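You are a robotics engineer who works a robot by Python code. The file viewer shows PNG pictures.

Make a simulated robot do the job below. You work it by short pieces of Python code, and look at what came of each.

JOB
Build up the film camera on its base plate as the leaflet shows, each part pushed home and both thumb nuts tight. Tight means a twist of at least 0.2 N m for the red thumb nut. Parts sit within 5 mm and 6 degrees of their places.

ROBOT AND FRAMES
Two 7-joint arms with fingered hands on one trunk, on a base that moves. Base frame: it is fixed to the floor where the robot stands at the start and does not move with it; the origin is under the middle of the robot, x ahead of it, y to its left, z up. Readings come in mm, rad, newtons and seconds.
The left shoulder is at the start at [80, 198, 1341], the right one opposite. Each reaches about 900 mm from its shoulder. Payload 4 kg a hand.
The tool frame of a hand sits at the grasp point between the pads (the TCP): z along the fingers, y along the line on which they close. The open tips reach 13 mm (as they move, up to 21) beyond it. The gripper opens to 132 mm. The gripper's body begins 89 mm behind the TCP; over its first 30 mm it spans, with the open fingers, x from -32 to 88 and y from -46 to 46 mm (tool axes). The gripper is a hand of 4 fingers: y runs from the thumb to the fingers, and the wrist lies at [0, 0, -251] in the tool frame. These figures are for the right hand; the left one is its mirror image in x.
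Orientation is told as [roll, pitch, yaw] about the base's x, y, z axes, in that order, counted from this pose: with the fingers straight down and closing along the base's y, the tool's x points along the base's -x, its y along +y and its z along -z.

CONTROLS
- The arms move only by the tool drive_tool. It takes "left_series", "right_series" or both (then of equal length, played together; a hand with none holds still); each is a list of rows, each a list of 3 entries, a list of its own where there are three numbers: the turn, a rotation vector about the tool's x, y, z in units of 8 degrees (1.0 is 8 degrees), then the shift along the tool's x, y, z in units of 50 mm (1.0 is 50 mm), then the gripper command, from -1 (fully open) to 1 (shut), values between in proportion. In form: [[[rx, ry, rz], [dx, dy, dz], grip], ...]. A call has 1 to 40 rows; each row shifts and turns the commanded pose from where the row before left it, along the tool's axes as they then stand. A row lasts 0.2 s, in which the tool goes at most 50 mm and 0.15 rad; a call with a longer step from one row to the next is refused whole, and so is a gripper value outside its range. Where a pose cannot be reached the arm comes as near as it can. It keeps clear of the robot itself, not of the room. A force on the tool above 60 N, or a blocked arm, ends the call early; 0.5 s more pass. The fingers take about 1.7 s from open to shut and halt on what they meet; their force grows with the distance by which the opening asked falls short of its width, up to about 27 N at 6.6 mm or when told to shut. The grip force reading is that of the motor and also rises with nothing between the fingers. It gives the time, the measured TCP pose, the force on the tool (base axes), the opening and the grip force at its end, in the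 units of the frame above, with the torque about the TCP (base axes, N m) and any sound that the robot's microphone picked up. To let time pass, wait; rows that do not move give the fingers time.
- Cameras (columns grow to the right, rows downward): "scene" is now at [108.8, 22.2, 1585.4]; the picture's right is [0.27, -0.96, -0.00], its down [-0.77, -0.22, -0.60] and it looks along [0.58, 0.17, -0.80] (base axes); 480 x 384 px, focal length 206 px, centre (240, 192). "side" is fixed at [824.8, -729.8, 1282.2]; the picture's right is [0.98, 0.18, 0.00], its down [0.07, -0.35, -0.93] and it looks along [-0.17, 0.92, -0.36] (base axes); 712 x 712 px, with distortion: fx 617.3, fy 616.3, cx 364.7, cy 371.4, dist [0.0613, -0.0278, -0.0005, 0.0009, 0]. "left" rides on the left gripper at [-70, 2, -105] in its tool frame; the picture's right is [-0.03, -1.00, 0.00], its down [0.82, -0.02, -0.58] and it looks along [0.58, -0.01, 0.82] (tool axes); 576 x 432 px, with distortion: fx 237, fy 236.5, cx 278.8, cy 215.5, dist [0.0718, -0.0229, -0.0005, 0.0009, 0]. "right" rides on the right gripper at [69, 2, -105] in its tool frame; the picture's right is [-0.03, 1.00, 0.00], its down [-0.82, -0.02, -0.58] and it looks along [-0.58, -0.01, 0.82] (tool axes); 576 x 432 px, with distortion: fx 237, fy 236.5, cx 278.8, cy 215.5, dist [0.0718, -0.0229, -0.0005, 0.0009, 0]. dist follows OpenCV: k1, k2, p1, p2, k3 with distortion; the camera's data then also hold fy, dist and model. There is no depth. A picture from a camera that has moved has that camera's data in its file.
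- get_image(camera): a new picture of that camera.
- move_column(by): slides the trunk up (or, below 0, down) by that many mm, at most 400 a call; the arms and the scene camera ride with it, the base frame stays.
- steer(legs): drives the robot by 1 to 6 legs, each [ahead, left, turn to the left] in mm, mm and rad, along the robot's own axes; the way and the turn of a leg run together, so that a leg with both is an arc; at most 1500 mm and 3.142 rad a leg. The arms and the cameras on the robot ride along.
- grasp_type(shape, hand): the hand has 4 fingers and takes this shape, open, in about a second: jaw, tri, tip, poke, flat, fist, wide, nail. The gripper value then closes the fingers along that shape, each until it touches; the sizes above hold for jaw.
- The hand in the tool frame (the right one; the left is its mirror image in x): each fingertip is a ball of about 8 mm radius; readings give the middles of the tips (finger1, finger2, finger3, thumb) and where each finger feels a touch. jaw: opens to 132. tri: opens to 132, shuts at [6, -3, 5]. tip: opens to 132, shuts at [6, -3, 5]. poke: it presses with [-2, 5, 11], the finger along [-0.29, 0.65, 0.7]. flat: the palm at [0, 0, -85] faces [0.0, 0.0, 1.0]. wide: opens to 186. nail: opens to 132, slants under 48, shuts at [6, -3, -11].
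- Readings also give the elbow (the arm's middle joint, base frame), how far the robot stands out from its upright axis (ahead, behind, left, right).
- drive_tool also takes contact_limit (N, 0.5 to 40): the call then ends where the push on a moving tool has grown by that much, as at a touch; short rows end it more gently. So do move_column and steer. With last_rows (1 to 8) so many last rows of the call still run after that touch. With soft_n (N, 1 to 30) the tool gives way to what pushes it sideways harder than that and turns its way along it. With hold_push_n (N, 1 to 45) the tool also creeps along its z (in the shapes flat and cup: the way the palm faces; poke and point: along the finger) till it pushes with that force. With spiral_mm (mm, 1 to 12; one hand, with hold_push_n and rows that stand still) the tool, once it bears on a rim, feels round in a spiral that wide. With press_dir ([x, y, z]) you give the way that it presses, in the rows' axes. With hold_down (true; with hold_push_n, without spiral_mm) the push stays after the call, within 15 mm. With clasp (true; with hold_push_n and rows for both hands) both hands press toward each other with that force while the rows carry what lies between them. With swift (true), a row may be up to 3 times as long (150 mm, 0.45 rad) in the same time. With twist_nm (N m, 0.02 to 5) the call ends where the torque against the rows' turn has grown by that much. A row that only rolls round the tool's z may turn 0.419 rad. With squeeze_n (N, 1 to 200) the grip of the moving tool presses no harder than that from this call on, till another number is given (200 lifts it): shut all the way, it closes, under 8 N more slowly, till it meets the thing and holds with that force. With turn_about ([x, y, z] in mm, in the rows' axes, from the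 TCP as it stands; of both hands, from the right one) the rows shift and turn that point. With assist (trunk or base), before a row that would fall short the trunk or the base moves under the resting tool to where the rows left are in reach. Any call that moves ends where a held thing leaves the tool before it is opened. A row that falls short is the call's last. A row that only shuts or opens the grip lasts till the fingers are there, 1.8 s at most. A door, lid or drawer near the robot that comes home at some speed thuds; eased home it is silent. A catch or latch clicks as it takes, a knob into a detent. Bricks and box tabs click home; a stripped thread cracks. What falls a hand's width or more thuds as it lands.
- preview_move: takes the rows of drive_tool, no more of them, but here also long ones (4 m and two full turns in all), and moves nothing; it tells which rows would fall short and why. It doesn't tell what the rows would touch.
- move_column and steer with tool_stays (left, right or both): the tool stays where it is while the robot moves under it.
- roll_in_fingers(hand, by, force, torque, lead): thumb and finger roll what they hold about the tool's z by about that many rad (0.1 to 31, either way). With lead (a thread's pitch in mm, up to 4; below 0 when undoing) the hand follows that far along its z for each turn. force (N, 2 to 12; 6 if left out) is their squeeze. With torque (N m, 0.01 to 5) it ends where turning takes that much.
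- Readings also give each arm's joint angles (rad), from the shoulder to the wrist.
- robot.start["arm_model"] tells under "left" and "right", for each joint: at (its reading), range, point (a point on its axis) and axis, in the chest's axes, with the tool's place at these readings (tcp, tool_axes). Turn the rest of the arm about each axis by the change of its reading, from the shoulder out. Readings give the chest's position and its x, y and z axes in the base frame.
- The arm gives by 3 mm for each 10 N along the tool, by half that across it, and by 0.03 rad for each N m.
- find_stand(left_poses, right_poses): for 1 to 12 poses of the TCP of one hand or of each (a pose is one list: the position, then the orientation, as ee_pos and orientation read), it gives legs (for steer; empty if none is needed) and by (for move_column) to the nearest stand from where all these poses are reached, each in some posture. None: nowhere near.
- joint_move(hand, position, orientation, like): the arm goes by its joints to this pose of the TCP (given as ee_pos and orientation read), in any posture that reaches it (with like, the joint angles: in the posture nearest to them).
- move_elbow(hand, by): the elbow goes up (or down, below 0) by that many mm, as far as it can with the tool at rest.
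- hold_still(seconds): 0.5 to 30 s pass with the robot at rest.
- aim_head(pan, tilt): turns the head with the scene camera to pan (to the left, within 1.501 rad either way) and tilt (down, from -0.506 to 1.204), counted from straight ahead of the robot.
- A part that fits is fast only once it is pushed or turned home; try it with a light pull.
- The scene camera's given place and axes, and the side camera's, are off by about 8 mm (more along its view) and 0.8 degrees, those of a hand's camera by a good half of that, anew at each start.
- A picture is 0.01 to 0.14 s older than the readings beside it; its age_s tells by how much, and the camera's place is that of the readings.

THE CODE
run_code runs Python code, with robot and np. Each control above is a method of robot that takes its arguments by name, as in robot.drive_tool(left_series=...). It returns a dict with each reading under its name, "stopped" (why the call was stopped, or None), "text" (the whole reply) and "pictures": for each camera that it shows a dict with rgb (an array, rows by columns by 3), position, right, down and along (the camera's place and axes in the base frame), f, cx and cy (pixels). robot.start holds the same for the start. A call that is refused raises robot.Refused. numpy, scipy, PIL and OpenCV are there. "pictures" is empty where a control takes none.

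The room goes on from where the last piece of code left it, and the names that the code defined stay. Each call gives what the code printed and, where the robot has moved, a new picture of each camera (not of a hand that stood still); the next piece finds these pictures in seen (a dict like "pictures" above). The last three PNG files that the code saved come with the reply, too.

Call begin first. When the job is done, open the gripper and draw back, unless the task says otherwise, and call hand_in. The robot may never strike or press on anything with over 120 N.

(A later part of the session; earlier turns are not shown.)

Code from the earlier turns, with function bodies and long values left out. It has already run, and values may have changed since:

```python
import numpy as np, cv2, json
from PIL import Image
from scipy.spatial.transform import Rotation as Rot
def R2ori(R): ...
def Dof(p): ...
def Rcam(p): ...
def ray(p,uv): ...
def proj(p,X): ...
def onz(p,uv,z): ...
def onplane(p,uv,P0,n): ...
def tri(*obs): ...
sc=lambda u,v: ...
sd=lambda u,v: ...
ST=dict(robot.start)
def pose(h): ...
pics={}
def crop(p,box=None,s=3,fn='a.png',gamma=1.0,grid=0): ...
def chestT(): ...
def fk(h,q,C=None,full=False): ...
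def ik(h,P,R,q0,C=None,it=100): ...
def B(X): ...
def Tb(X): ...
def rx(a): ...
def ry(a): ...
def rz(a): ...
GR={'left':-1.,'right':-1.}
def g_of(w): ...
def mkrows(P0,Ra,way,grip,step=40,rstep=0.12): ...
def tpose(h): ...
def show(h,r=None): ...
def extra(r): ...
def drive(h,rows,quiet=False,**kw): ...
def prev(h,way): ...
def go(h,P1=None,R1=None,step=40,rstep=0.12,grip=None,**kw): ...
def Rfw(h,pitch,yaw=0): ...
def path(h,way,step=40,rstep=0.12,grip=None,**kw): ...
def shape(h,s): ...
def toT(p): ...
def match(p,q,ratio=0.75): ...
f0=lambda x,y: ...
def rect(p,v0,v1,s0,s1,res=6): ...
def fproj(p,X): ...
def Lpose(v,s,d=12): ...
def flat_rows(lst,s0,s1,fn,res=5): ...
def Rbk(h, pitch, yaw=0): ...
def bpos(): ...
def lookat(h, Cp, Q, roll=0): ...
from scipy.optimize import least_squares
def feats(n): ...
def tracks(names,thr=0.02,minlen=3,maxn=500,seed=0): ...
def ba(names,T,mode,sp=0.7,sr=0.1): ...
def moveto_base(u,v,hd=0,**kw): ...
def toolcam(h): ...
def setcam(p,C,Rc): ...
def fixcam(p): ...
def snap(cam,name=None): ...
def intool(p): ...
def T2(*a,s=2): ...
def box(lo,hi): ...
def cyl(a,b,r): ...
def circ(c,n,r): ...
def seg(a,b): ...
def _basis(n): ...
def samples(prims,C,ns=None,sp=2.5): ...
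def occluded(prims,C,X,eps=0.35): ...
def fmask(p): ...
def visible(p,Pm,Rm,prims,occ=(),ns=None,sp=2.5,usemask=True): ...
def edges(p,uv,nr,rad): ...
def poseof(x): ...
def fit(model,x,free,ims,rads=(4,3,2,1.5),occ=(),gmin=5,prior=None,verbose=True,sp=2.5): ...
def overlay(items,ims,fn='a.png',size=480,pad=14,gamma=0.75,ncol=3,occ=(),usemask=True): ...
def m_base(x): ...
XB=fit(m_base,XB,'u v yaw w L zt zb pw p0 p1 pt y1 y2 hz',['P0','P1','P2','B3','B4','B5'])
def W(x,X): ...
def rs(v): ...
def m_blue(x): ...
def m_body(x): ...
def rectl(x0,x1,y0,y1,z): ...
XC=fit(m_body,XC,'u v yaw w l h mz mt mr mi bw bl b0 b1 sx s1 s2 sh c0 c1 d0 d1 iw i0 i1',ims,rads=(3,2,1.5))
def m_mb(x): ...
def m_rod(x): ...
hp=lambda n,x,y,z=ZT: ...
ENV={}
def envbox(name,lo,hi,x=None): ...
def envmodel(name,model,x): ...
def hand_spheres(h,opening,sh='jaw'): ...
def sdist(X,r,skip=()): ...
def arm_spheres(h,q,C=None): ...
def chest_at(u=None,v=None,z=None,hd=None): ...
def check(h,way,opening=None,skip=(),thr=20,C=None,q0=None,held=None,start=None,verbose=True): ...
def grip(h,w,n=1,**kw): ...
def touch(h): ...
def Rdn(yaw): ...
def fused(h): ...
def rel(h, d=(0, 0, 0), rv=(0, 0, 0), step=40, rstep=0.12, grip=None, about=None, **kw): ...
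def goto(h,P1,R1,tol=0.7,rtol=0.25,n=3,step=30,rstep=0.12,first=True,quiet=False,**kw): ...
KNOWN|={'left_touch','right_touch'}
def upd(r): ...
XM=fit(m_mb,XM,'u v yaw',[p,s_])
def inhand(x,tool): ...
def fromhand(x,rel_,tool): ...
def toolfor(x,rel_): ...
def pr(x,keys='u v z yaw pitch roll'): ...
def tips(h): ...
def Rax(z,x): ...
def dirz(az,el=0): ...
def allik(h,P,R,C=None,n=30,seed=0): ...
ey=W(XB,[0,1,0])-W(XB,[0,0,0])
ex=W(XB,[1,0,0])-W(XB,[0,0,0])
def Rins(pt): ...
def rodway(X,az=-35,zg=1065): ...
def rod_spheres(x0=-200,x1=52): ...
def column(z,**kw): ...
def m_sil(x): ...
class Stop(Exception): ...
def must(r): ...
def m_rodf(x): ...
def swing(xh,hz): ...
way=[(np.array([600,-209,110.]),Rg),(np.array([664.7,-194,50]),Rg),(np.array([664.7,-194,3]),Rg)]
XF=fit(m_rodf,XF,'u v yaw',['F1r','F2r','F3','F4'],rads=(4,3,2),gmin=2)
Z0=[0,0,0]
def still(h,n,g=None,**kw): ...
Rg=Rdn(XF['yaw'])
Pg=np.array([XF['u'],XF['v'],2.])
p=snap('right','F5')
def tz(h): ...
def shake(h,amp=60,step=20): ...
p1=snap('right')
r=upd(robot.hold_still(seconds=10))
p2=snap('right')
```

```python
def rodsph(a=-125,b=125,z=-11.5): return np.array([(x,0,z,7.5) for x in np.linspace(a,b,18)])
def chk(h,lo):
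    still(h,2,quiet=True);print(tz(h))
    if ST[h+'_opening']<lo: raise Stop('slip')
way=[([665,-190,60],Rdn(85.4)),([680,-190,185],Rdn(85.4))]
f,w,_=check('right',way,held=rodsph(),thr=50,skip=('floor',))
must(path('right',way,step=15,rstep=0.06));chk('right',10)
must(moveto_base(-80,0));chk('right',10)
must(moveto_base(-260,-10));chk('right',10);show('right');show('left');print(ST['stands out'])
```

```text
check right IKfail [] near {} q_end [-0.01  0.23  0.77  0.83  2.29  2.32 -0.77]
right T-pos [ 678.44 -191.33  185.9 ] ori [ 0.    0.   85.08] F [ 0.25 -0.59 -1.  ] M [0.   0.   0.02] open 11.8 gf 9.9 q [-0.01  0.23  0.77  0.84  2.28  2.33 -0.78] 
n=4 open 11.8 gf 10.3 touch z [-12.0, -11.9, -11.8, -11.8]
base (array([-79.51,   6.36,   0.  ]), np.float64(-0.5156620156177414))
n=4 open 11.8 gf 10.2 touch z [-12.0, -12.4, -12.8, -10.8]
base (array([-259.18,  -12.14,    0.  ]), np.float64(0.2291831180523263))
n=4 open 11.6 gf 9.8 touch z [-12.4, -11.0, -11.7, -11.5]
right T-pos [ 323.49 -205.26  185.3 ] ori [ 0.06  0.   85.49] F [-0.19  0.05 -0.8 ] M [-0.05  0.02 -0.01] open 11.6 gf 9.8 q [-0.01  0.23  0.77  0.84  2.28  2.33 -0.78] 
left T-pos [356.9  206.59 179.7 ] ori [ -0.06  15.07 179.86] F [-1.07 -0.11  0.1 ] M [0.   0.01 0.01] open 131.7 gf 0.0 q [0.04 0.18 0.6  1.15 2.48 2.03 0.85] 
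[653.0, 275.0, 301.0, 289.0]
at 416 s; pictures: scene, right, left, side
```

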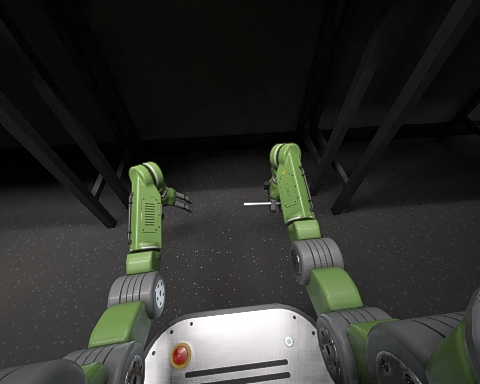

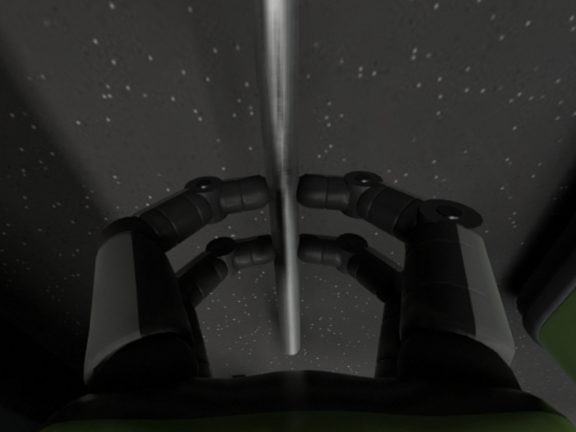

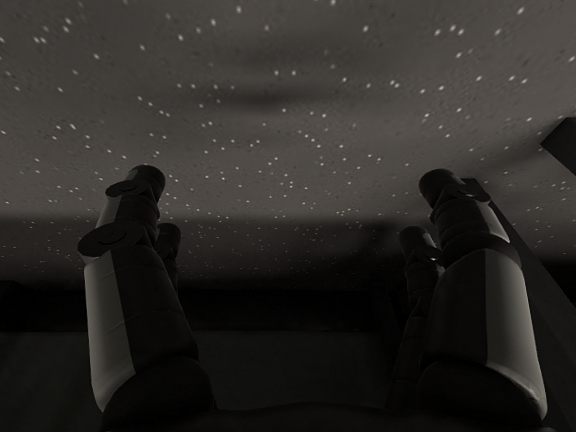

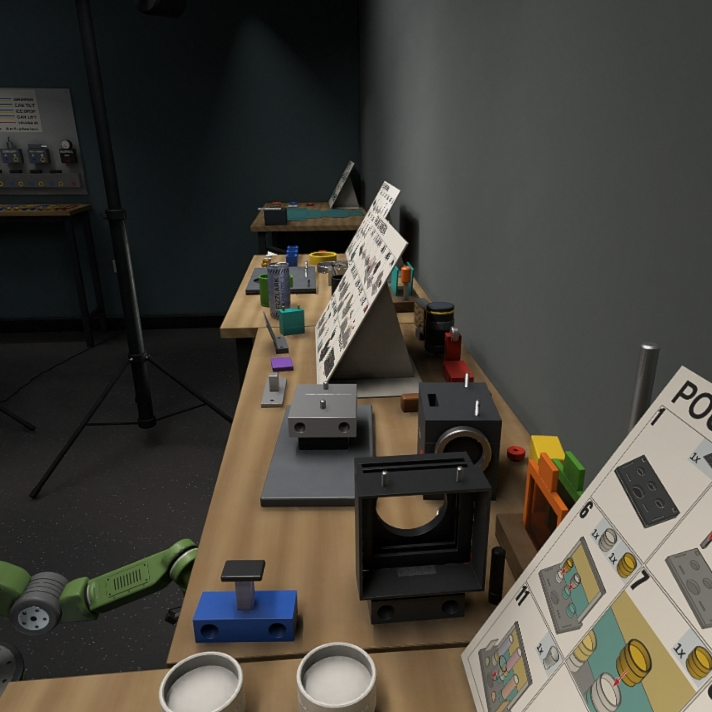

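```python
must(column(1010));chk('right',10);must(column(1405));chk('right',10)
b,_=bpos()
way=[([b[0]+470,b[1]+200,1050],Rfw('left',20))];check('left',way,thr=40);must(path('left',way))
way=[([b[0]+540,b[1]-160,1010],Rdn(85.4))];check('right',way,thr=40,held=rodsph());must(path('right',way,step=15));chk('right',10)
must(moveto_base(20,-150));chk('right',10);show('right');show('left');upd(robot.aim_head(pan=0,tilt=0.95));
```

```text
n=4 open 11.8 gf 10.3 touch z [-12.2, -11.4, -12.2, -11.9]
n=4 open 11.7 gf 9.9 touch z [-11.8, -11.9, -11.8, -11.6]
check left IKfail [] near {} q_end [ 0.01 -0.48  1.01  1.69  2.24  2.4   0.65]
left T-pos [ 210.83  187.44 1051.8 ] ori [   0.11   20.11 -179.97] F [ 0.4  0.3 -0.6] M [-0.   -0.01  0.  ] open 131.7 gf 0.0 q [ 0.01 -0.47  1.01  1.7   2.23  2.41  0.65] 
check right IKfail [] near {} q_end [-0.08  0.01  1.04  0.9   2.12  2.54 -0.85]
right T-pos [ 280.57 -172.   1008.9 ] ori [-0.11  0.11 85.49] F [-0.44 -0.08 -1.  ] M [-0.02 -0.02 -0.01] open 11.7 gf 9.9 q [-0.08  0.    1.04  0.91  2.13  2.53 -0.85] 
n=4 open 11.7 gf 10.3 touch z [-12.1, -12.5, -12.5, -12.1]
base (array([  16.6 , -149.91,    0.  ]), np.float64(0.05729577951308237))
n=4 open 11.7 gf 10.4 touch z [-12.7, -12.2, -12.2, -11.9]
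right T-pos [ 560.59 -311.3  1008.  ] ori [-0.11  0.   85.37] F [ 0.54 -0.67 -1.4 ] M [-0.05 -0.02 -0.03] open 11.7 gf 10.4 q [-0.08  0.    1.04  0.91  2.13  2.53 -0.85] 
left T-pos [ 489.4    48.87 1052.7 ] ori [  0.06  20.   179.98] F [-0.85  0.66 -0.6 ] M [0.   0.01 0.01] open 131.7 gf 0.1 q [ 0.   -0.47  1.01  1.7   2.22  2.42  0.65]
at 437 s; pictures: scene, right, left, side
```

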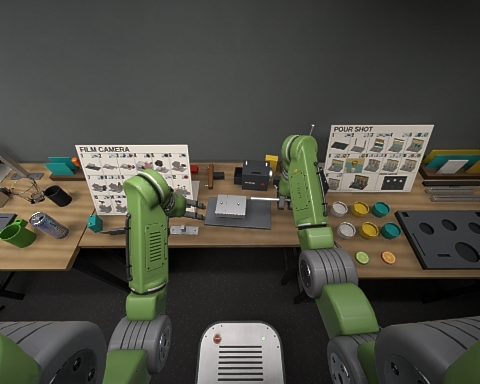

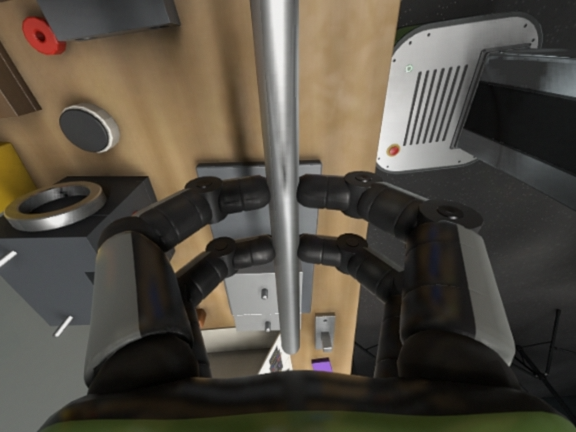

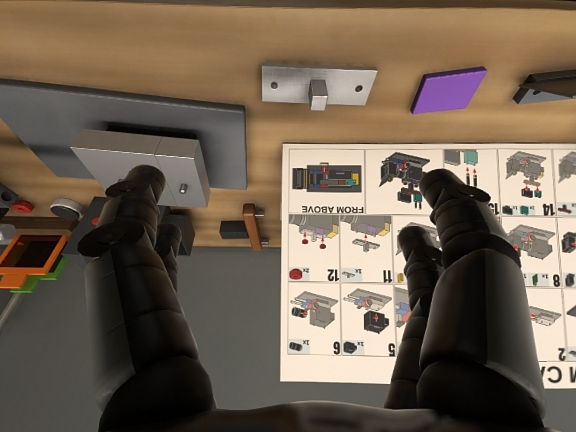

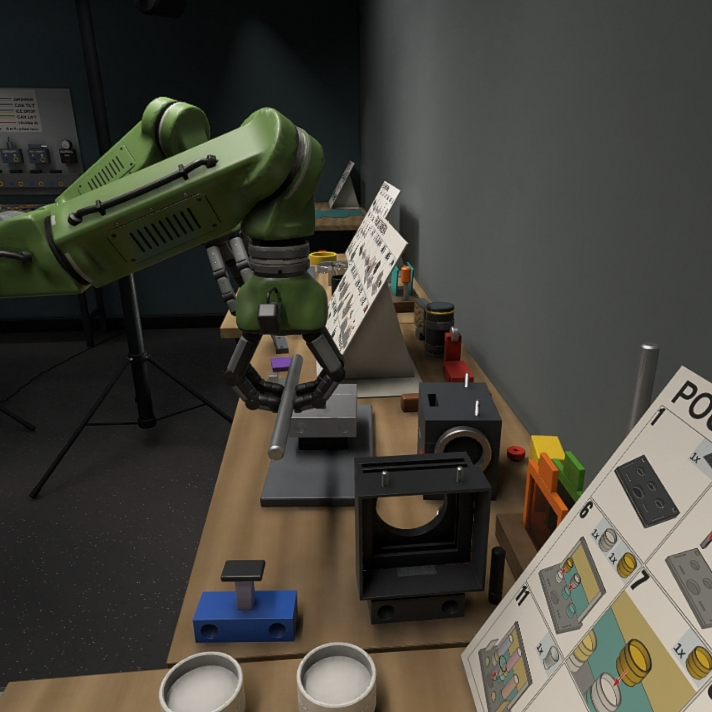

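```python
def other_env(h,sh=None):
    # register hand h as an obstacle for the other arm
    P,R=tpose(h);S=hand_spheres(h,ST[h+'_opening']);A=arm_spheres(h,ST[h+'_joint angles'])
    X=np.vstack([np.c_[S[:,:3]@R.T+P,S[:,3]],A]);ENV.pop('hand_left',None);ENV.pop('hand_right',None)
    ENV['hand_'+h]=[(x[:3],np.eye(3),-np.ones(3)*x[3]*0.9,np.ones(3)*x[3]*0.9) for x in X[::2]]
def chk2(h,way,**kw):
    other_env('left' if h=='right' else 'right')
    try: return check(h,way,**kw)
    finally: ENV.pop('hand_left',None);ENV.pop('hand_right',None)
del ENV['rodA']
Rg=Rdn(85.4);Pp=W(XB,[22,-142,54-11.5])
way=[(Pp+[0,0,100],Rg),(Pp,Rg)];chk2('right',way,held=rodsph(),thr=30)
must(path('right',way,step=15));chk('right',10)
P,R=lookat('left',[375,-150,1005],[600,-235,985],0);print(P,np.degrees(R2ori(R)))
way=[([470,-60,1050],Rfw('left',45,-15)),(P,R)]
f,w,_=chk2('left',way,thr=60);prev('left',way);
```

```text
check right IKfail [] near {'mb': (19, 1, 'held'), 'base': (10, 1, 'held'), 'table': (29, 1, 'finger')} q_end [-0.06  0.31  0.54  0.82  2.45  2.05 -0.55]
right T-pos [ 606.18 -314.43  900.  ] ori [-0.06  0.11 85.37] F [ 0.06 -0.54 -0.6 ] M [ 0.02  0.01 -0.04] open 11.6 gf 9.9 q [-0.06  0.31  0.54  0.82  2.45  2.05 -0.55] 
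n=4 open 11.6 gf 9.7 touch z [-11.5, -11.7, -12.3, -11.7]
[ 491.32 -193.38  992.33] [  7.41  49.82 164.59]
check left IKfail [] near {'base': (51, 1, 'finger'), 'hand_right': (54, 1, 'finger')} q_end [-0.63 -0.39  0.39  1.93  2.62  1.26  1.54]
every row is in reach
left fingertips at the last pose, as now bent (base frame): [[510.0, -125.0, 981.0], [533.0, -125.0, 1009.0], [547.0, 22.0, 996.0], [524.0, 22.0, 969.0]]
at 440 s; pictures: scene, right, side
```

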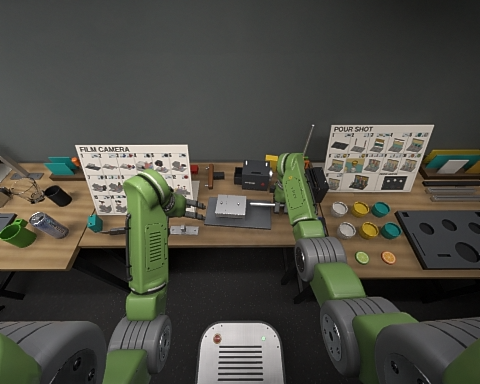

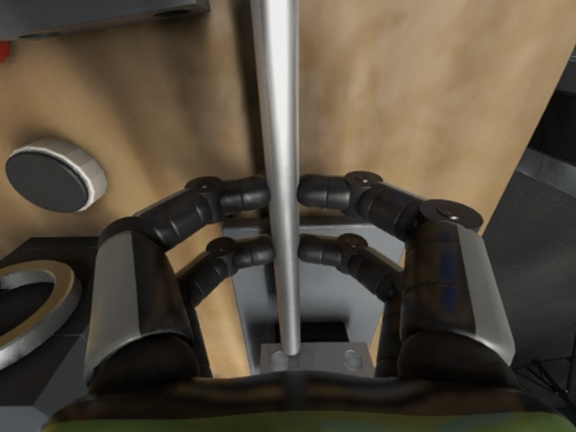

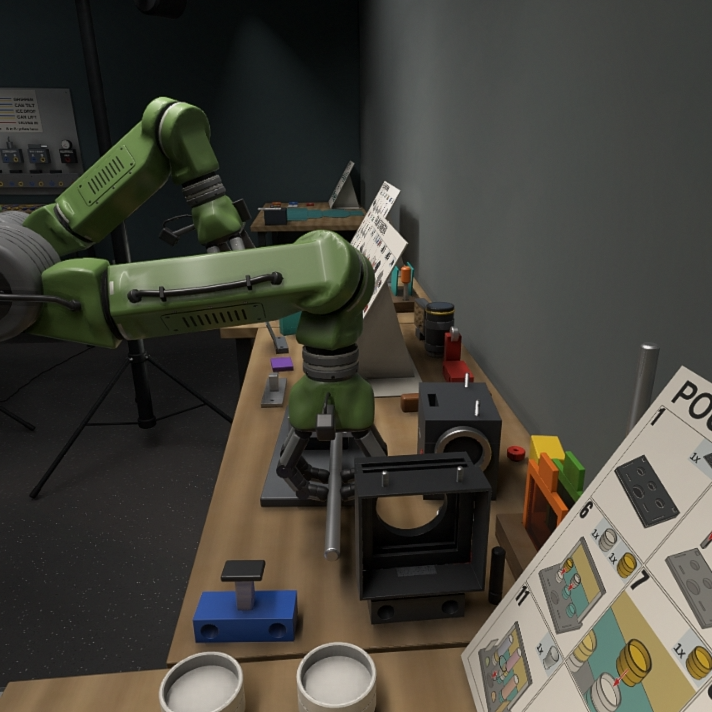

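```python
must(path('left',way,step=25))
pl=snap('left','I0l');pr_=snap('right','I0r');s_=snap('side','I0s')
def rod_from_tool(tool,zoff=-12,a=-125,b=125):
    P,R=tool;c=P+R@[0,0,zoff];return dict(u=c[0],v=c[1],z=c[2],R=np.c_[R[:,1],R[:,2],R[:,0]],a=a,b=b)
def handocc(h):
    P,R=tpose(h);S=hand_spheres(h,ST[h+'_opening']);S=S[:17]
    out=[cyl(s[:3]-[0,0,s[3]],s[:3]+[0,0,s[3]],s[3]*1.05) for s in S]
    for t in ST[h+'_fingertips']:
        t=np.array(t);sg=np.sign(t[1]);b=np.array([t[0],sg*28,-95]);
        k=np.array([t[0],sg*(55+abs(t[1])*.45),-52]) if ST[h+'_shape']=='nail' and abs(t[1])<33 else np.array([t[0],sg*(0.62*abs(t[1])+33),-44])
        k2=np.array([t[0],t[1]+sg*23,t[2]-8]) if ST[h+'_shape']=='nail' and abs(t[1])<33 else np.array([t[0],t[1]+sg*max(0,15-abs(t[1])*0.2),t[2]-20])
        out+=[cyl(b,k,13),cyl(k,k2,12),cyl(k2,t+(t-k2)*0.3,11)]
    return (P,R,out)
xr=rod_from_tool(pr_['tool'])
OC=[handocc('right'),(*poseof(XM),m_mb(XM)),(*poseof(XB),m_base(XB))]
xr=fit(m_rodf,xr,'u v z pitch roll',[pl,pr_,s_],rads=(4,3,2,1.5),gmin=3,occ=OC)
def inbase(X): 
    Pm,Rm=poseof(XB);return (np.array(X)-Pm)@Rm
def rodends(x): return inbase(W(x,[0,0,x['a']])),inbase(W(x,[0,0,x['b']]))
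print(rodends(xr))
for p in(pl,pr_,s_): xb=fit(m_base,XB,'u v z',[p],occ=[OC[0],OC[1],(*poseof(xr),m_rodf(xr))],rads=(2,1.5))
overlay([(m_rodf,xr),(lambda x:[m_base(x)[i] for i in(0,4,5)],XB)],[pl,pr_,s_],occ=OC,size=520)
```

```text
left T-pos [ 492.06 -194.71  992.5 ] ori [  7.22  49.96 164.74] F [0.38 0.62 0.1 ] M [ 0.01 -0.   -0.03] open 131.7 gf 0.1 q [-0.65 -0.39  0.39  1.94  2.6   1.25  1.56] 
u=607.4(0.5) v=-315.1(0.4) z=910.6(0.3) pitch=-1.4(0.3) roll=-0.5(0.2) | n,med: [(69, 0.21), (50, 0.28)]
(array([ 20.34, -16.73,  52.09]), array([  26.17, -266.65,   50.02]))
u=595.3(0.2) v=-171.2(0.1) z=861.2(0.1) | n,med: [(439, 0.35)]
Traceback (most recent call last):
  File "code60", line 22, in <module>
    for p in(pl,pr_,s_): xb=fit(m_base,XB,'u v z',[p],occ=[OC[0],OC[1],(*poseof(xr),m_rodf(xr))],rads=(2,1.5))
                            ~~~^^^^^^^^^^^^^^^^^^^^^^^^^^^^^^^^^^^^^^^^^^^^^^^^^^^^^^^^^^^^^^^^^^^^^^^^^^^^^^^
  File "code26", line 103, in fit
    o=least_squares(res,[x.get(k,0.) for k in free],method='lm',diff_step=None,max_nfev=8*(len(free)+1))
  File "code26", line 102, in res
    return e if raw else np.r_[np.concatenate(e),(v-xi)/sg]
                               ~~~~~~~~~~~~~~^^^
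ValueError: need at least one array to concatenate
at 443 s; pictures: scene, left, side
```

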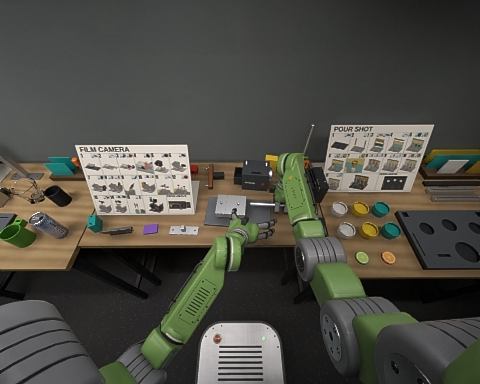

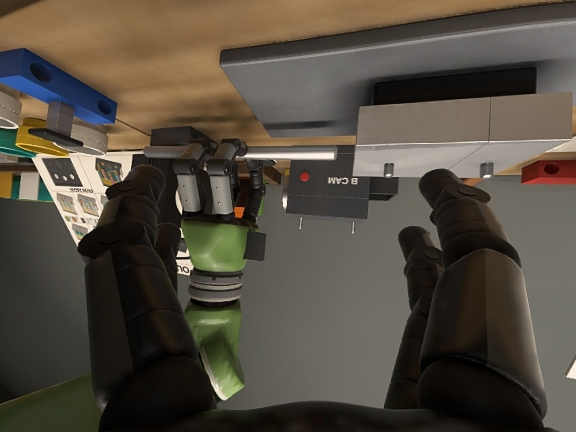

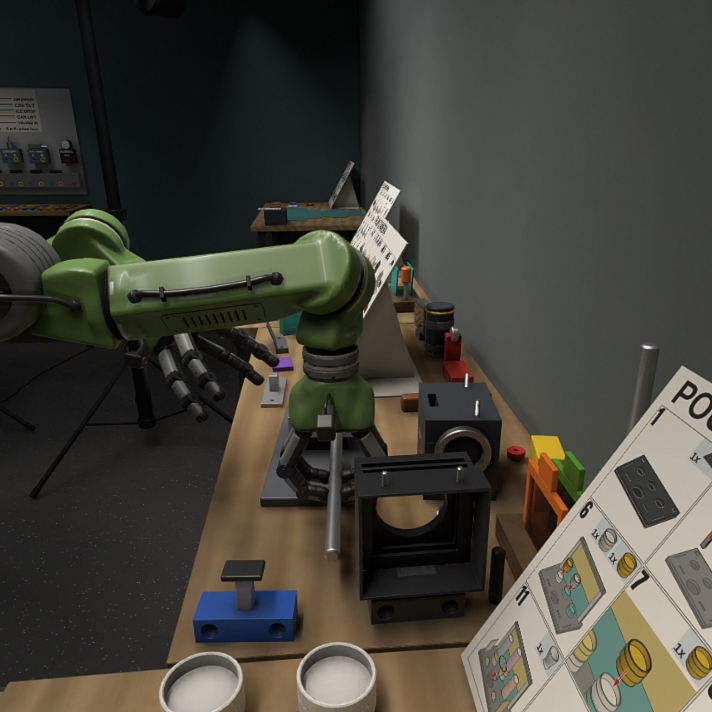

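```python
def occ_for(p,occ): return [o[:3] for o in occ if not(len(o)>3 and o[3]==p.get('cam'))]
_visible0=visible
def visible(p,Pm,Rm,prims,occ=(),ns=None,sp=2.5,usemask=True): return _visible0(p,Pm,Rm,prims,occ_for(p,occ),ns,sp,usemask)
_handocc0=handocc
def handocc(h): return (*_handocc0(h),h)
def O(model,x): return (*poseof(x),model(x))
def regcam(p,items,occ=(),rads=(2.5,1.5),sp_=1.0,sr=0.12,verbose=True):
    C0=p['position'].copy();Rc0=Rcam(p);v=np.zeros(6);q=dict(p)
    def cam(v): setcam(q,C0+v[:3],Rot.from_rotvec(np.radians(v[3:])).as_matrix()@Rc0);return q
    if 'fm' not in p: p['fm']=fmask(p)
    edges(p,np.array([[10.,10]]),np.array([[1.,0]]),2);q=dict(p)
    for rad in rads:
        cam(v);XX=[];TG=[];NR=[];WW=[]
        for k,(model,x) in enumerate(items):
            oc=list(occ)+[O(*it) for j,it in enumerate(items) if j!=k];Pm,Rm=poseof(x);prs=model(x)
            uv,nr,ok,ns,tl=visible(q,Pm,Rm,prs,oc)
            if ok.sum()<3: continue
            d,g=edges(q,uv[ok],nr[ok],rad);X=samples(prs,Rm.T@(q['position']-Pm),ns)[0][ok]@Rm.T+Pm
            XX.append(X);TG.append(uv[ok]+nr[ok]*d[:,None]);NR.append(nr[ok]);WW.append(np.clip((g-5)/10,0,1))
        if not XX: return p
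        X,tg,nr,w=map(np.concatenate,(XX,TG,NR,WW))
        def res(v):
            r=((fproj(cam(v),X)-tg)*nr).sum(1);return np.r_[w*r/np.sqrt(1+np.abs(r)/0.7+(r/2)**2)/1.0,v/[sp_,sp_,sp_,sr,sr,sr]]
        v=least_squares(res,v,method='lm').x
    cam(v)
    if verbose: print('reg',p.get('cam'),v,len(X))
    return q
OC=[handocc('right'),O(m_mb,XM)]
ims=[regcam(p,[(m_base,XB),(m_body,XC)],OC+[O(m_rodf,xr)]) for p in(pl,pr_,s_)]
xr=fit(m_rodf,xr,'u v z pitch roll',ims,rads=(3,2,1.5),gmin=3,occ=OC+[O(m_base,XB)]);print(rodends(xr))
overlay([(m_rodf,xr),(lambda x:[m_base(x)[i] for i in(0,4,5)],XB)],ims,occ=OC,size=520)
```

```text
reg left [-0.73 -0.96 -1.99 -0.01 -0.21  0.07] 939
reg right [-0.69 -0.37 -0.69 -0.12 -0.04  0.  ] 173
reg side [ 0.13  0.54 -0.23 -0.03  0.07 -0.08] 498
u=607.3(0.1) v=-315.7(0.4) z=909.4(0.2) pitch=-1.4(0.1) roll=-0.5(0.1) | n,med: [(68, 0.22), (47, 0.17), (49, 0.43)]
(array([ 20.39, -17.34,  50.92]), array([  26.12, -267.26,   48.93]))
at 443 s; pictures: a.png
```

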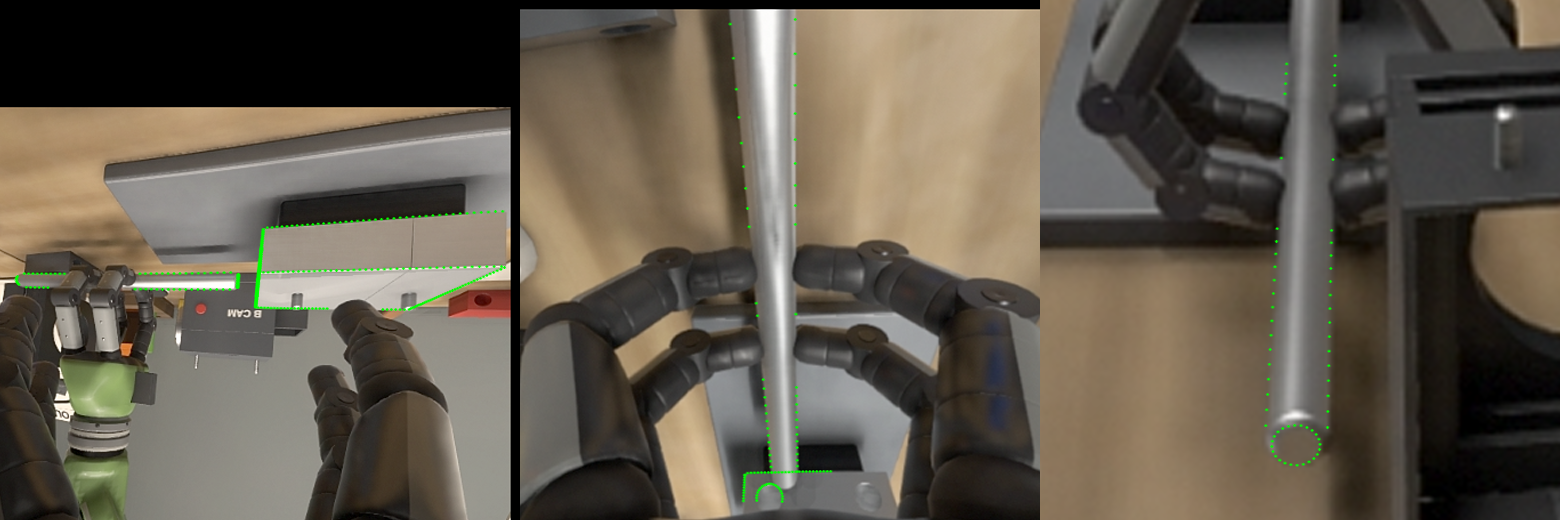

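```python
STATIC=[(m_base,XB),(m_body,XC)]
def views(cams,h,occ=(),static=None,verbose=False):
    oc=[handocc(h)]+list(occ)
    return [regcam(snap(c),static or STATIC,oc,verbose=verbose) for c in cams],oc
def meas_rod(H,xr,extra_occ=(),show_=False):
    t=fused('right');x=fromhand(xr,H,t)
    ims,oc=views(['left','right','side'],'right',[O(m_mb,XM),O(m_rodf,x)]+list(extra_occ))
    oc=[oc[0],O(m_mb,XM),O(m_base,XB)]+list(extra_occ)
    x=fit(m_rodf,x,'u v z pitch roll',ims,rads=(3,2,1.5),gmin=3,occ=oc,verbose=False);print('rod',*rodends(x),tz('right'))
    if show_: overlay([(m_rodf,x),(lambda x:[m_base(x)[i] for i in(0,4,5)],XB)],ims,occ=oc,size=520)
    return x,inhand(x,t)
def align_rod(x,xh,ytip,**kw):
    a,b=W(x,[0,0,x['a']]),W(x,[0,0,x['b']]);dcur=(a-b)/np.linalg.norm(a-b)
    rv=np.degrees(np.cross(dcur,ey));return rel('right',W(XB,[xh,ytip,54])-a,rv,about=a,step=6,**kw)
H=inhand(xr,pr_['tool'])
must(align_rod(xr,30,-8,quiet=True));still('right',2,quiet=True);xr,H=meas_rod(H,xr)
must(align_rod(xr,30,-4,quiet=True));still('right',2,quiet=True);xr,H=meas_rod(H,xr,show_=True)
```

```text
rod [29.11 -8.6  55.17] [  30.28 -258.59   54.68] n=0 open 11.6 gf 10.2 touch z []
rod [30.05 -3.75 54.66] [  28.77 -253.74   54.56] n=0 open 11.6 gf 9.9 touch z []
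at 445 s; pictures: scene, right, side, a.png
```

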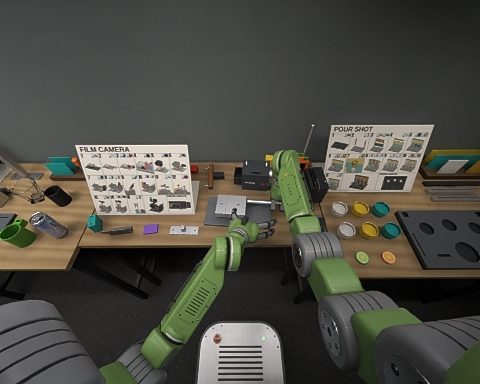

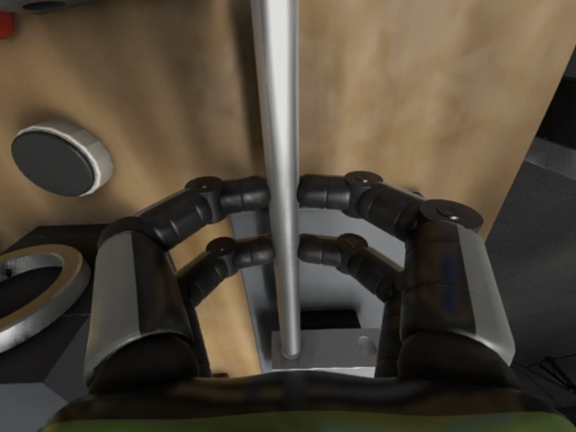

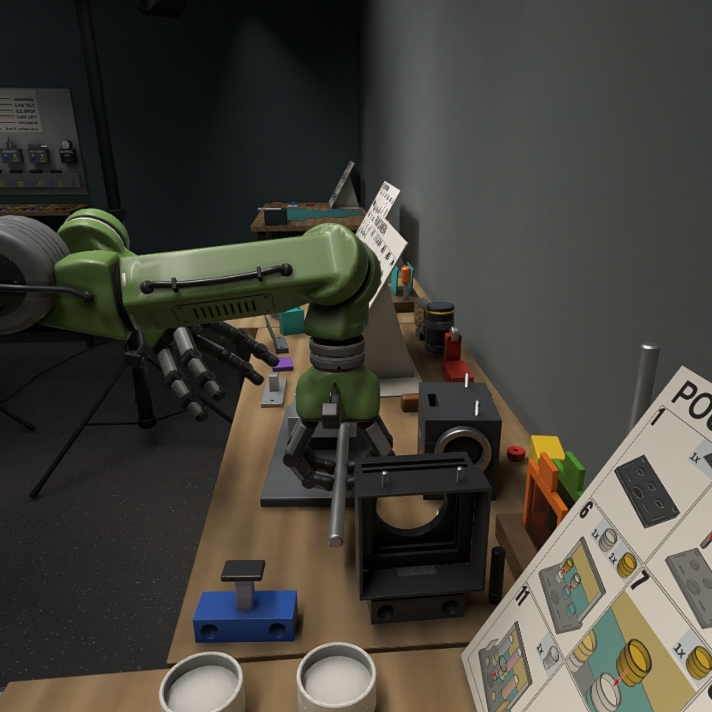

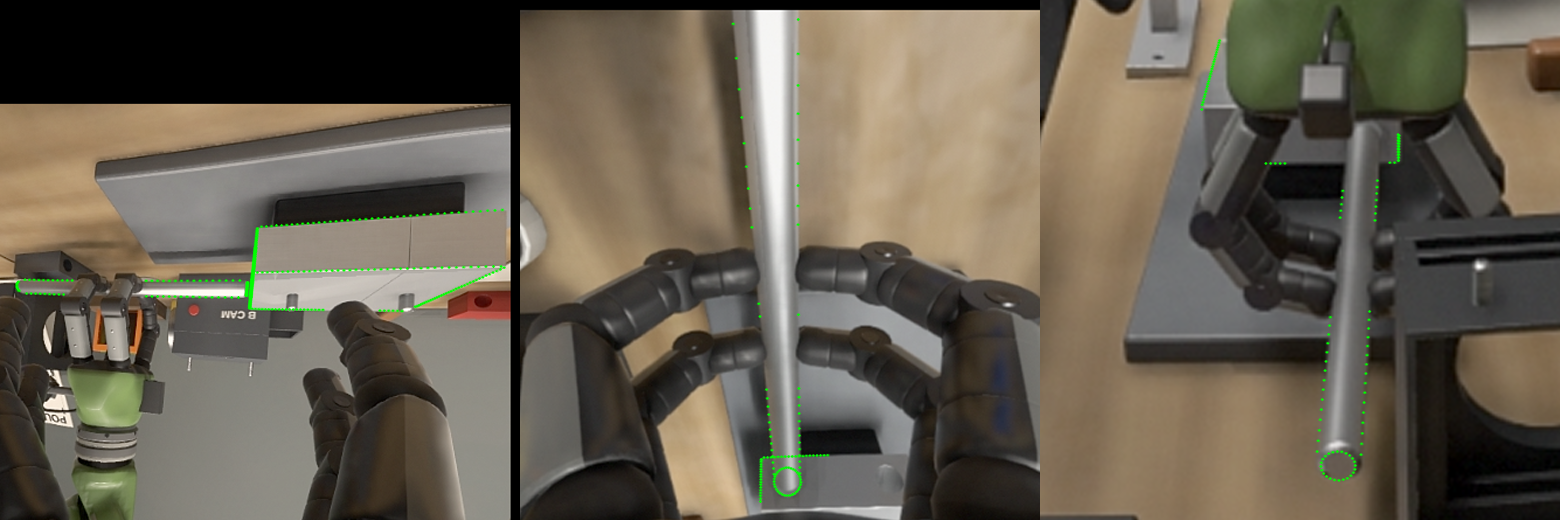

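```python
def F(h,n=3):
    r=still(h,n,quiet=True);f=Tb(r[h+'_mean force']);return f
def push(h,dvec,dist,lim,step=2.5,chunk=20,stop=True):
    dvec=np.array(dvec,float);dvec/=np.linalg.norm(dvec);P0=tpose(h)[0];done=0
    while done<dist-1e-6:
        c=min(chunk,dist-done);r=rel(h,dvec*c,step=step,contact_limit=lim,quiet=True);done+=c
        st=r['stopped'];f=F(h)
        print('  adv %.1f F'%((tpose(h)[0]-P0)@dvec),f,'M',Tb(ST[h+'_wrist_torque']),'open',ST[h+'_opening'],'STOP '+st[:60] if st else '')
        if st and stop: return False
    return True
KNOWN|={'stopped in row 1 (right hand)'}
def extra(r):
    for l in r['text'].split('\n'):
        if l.split(':')[0] not in KNOWN and not l.startswith('stopped in row'): print('  >>',l)
ok=push('right',ey,40,4);print(tz('right'))
xr,H=meas_rod(H,xr)
```

```text
adv 20.0 F [ 0.13 -0.26 -0.82] M [ 0.01 -0.01 -0.01] open 11.6 
  adv 39.1 F [ 0.36  0.4  -0.55] M [-0.   -0.01  0.02] open 11.4 
n=4 open 11.4 gf 10.1 touch z [-12.5, -12.2, -12.2, -12.0]
rod [30.27 36.03 54.22] [  28.84 -213.96   52.56] n=0 open 11.4 gf 10.1 touch z []
at 451 s; pictures: scene, right, side
```

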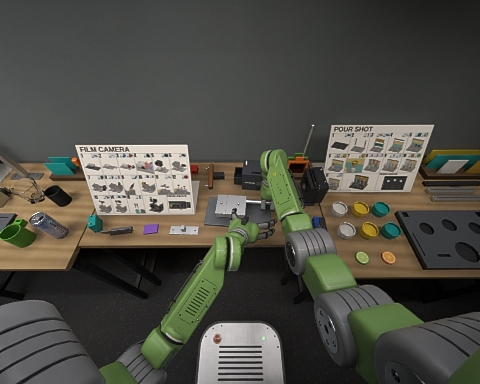

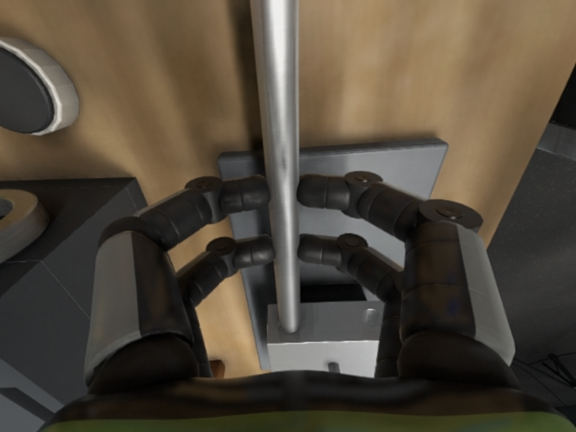

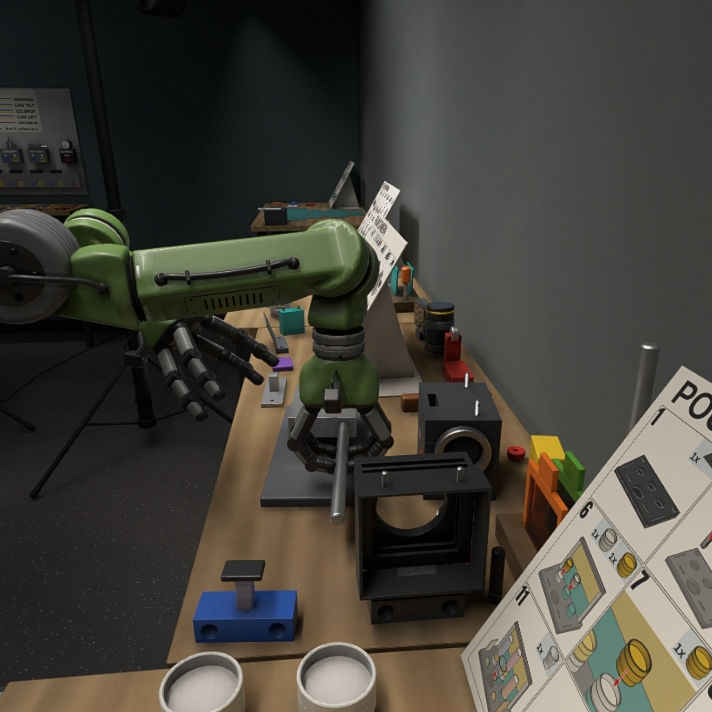

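```python
rel('right',[0,0,0.8],quiet=True)
ok=push('right',ey,54,6,step=2,chunk=18);print(tz('right'))
xr,H=meas_rod(H,xr)
```

```text
adv 18.3 F [ 0.64 -0.03 -0.32] M [ 0.04 -0.02 -0.06] open 11.5 
  adv 36.2 F [ 3.03 -2.43 -0.66] M [-0.01  0.01 -0.05] open 11.6 
  adv 44.4 F [ 2.32 -3.71  0.01] M [ 0.07  0.02 -0.01] open 11.5 STOP stopped in row 8 (right hand): the force on the tool changed
n=4 open 11.5 gf 9.6 touch z [-12.6, -12.2, -11.7, -12.7]
rod [30.35 81.5  54.43] [  27.94 -168.49   53.28] n=0 open 11.5 gf 9.6 touch z []
at 460 s; pictures: scene, right, side
```

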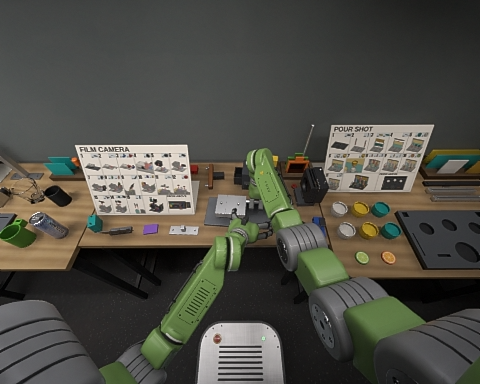

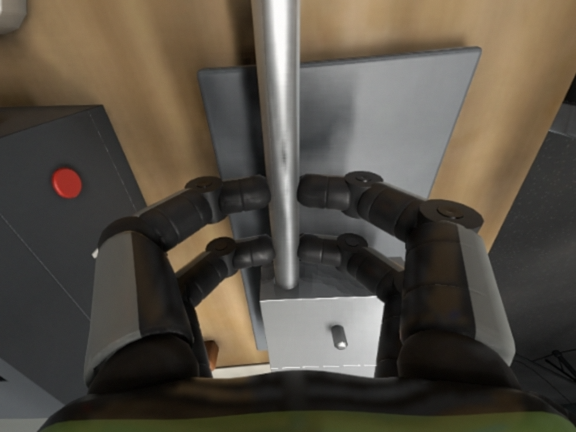

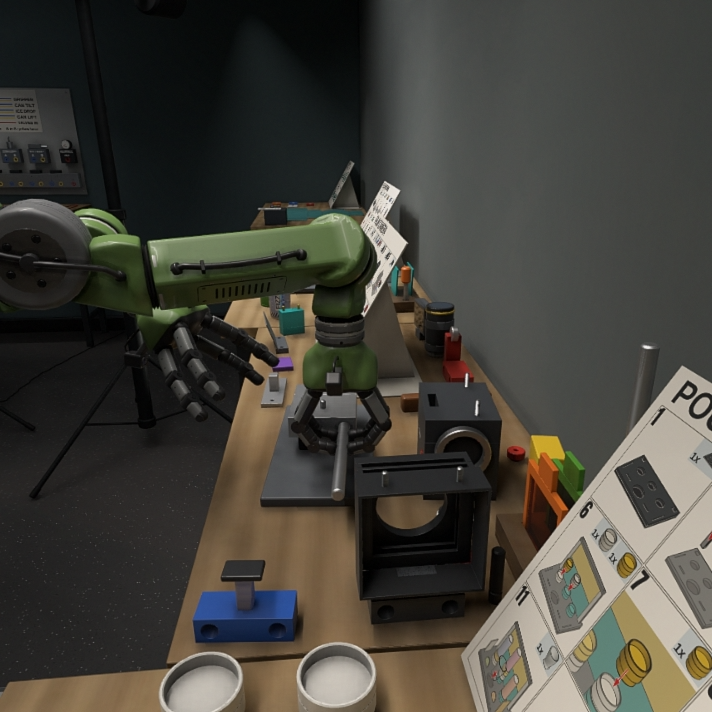

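```python
rel('right',ex*0.8,quiet=True);print(F('right'))
push('right',ey,8,8,step=1,chunk=8);xr,H=meas_rod(H,xr)
push('right',-ey,8,8,step=1,chunk=4);xr,H=meas_rod(H,xr)
```

```text
[ 0.93 -4.48  0.05]
  adv 4.7 F [ -0.8  -10.46   0.9 ] M [ 0.11 -0.01 -0.03] open 11.4 
rod [30.43 81.55 58.51] [  29.28 -168.36   51.91] n=0 open 11.4 gf 9.3 touch z []
  adv 0.3 F [ 1.53 -5.01  0.46] M [ 0.06  0.02 -0.06] open 11.5 
  adv 3.8 F [ 0.44 -0.18 -0.76] M [ 0.   -0.03 -0.03] open 11.6 
rod [30.15 78.51 54.92] [  29.22 -171.48   53.13] n=0 open 11.6 gf 9.9 touch z []
at 467 s; pictures: scene, side
```

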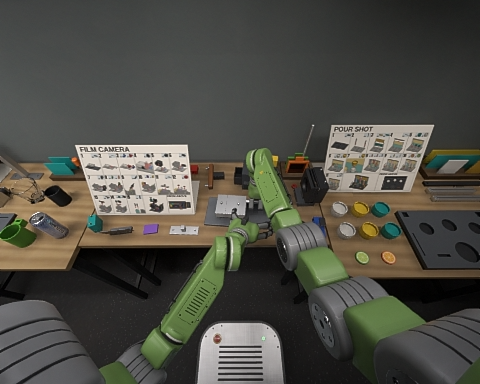

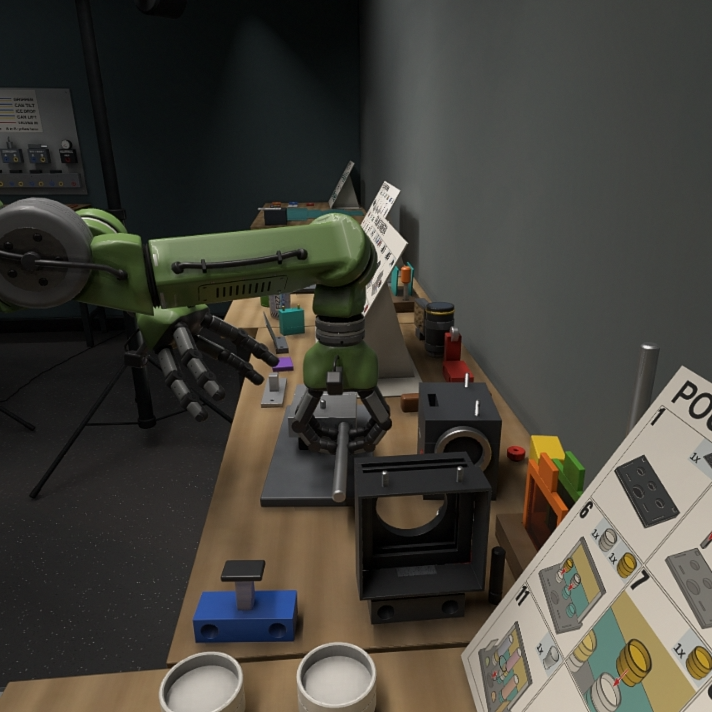

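```python
push('right',ey,5,4,step=1,chunk=5)
grip('right',34,n=3)
Pt=W(XB,[30,-168.5-25-10,54-11.5]);way=[(Pt,Rdn(85.4))];chk2('right',way,thr=30)
must(go('right',Pt,Rdn(85.4),step=15,contact_limit=5));goto('right',Pt,Rdn(85.4),first=False)
grip('right',None,n=4,squeeze_n=8)
push('right',ey,16,3,step=2,chunk=16);print(inbase(fused('right')[0]),ST.get('right_touch'))
push('right',ey,10,17,step=1,chunk=10);print(inbase(fused('right')[0]),ST.get('right_touch'))
pl=snap('left');crop(pl['rgb'][::-1,::-1],(150,200,500,360),s=4)
```

```text
adv 3.0 F [-0.06 -1.69 -0.77] M [-0.03  0.01 -0.02] open 11.5 STOP stopped in row 5 (right hand): the force on the tool changed
right T-pos [ 621.84 -213.66  904.4 ] ori [ 0.11  0.69 83.77] F [-0.01 -0.41 -0.6 ] M [0.01 0.01 0.01] open 32.9 gf 0.0 q [-0.26  0.49  0.41  0.72  2.48  1.98 -0.29] 
check right IKfail [] near {'base': (18, 0, 'finger'), 'table': (29, 0, 'finger'), 'mb': (4, 0, 'cam')} q_end [ 0.06  0.32  0.54  0.81  2.45  2.05 -0.67]
right T-pos [ 608.77 -378.6   902.4 ] ori [ 0.06  0.11 85.37] F [ 0.17 -0.88  0.8 ] M [-0.02 -0.02  0.02] open 32.9 gf 0.1 q [ 0.06  0.31  0.54  0.81  2.45  2.05 -0.67] 
right at [ 608.67 -377.53  902.16] err [ 0.49  0.29 -0.16] [ 0.08 -0.01 -0.05] F [ 0.17 -0.88  0.8 ] q [ 0.06  0.31  0.54  0.81  2.45  2.05 -0.67] chestz 1402.8
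right T-pos [ 608.83 -378.41  902.6 ] ori [ 0.06  0.11 85.37] F [ 0.54  0.06 -0.5 ] M [ 0.04 -0.01  0.01] open 0.0 gf 8.1 q [ 0.06  0.31  0.54  0.81  2.45  2.05 -0.67] 
  adv 9.7 F [-0.15 -1.56 -0.38] M [ 0.01 -0.    0.  ] open 0.0 STOP stopped in row 6 (right hand): the force on the tool changed
[  28.79 -194.68   41.29] None
  adv 2.6 F [ -1.63 -16.93   0.69] M [0.21 0.   0.04] open 0.0 
[  29.82 -192.92   41.19] None
at 487 s; pictures: scene, right, side, a.png
```

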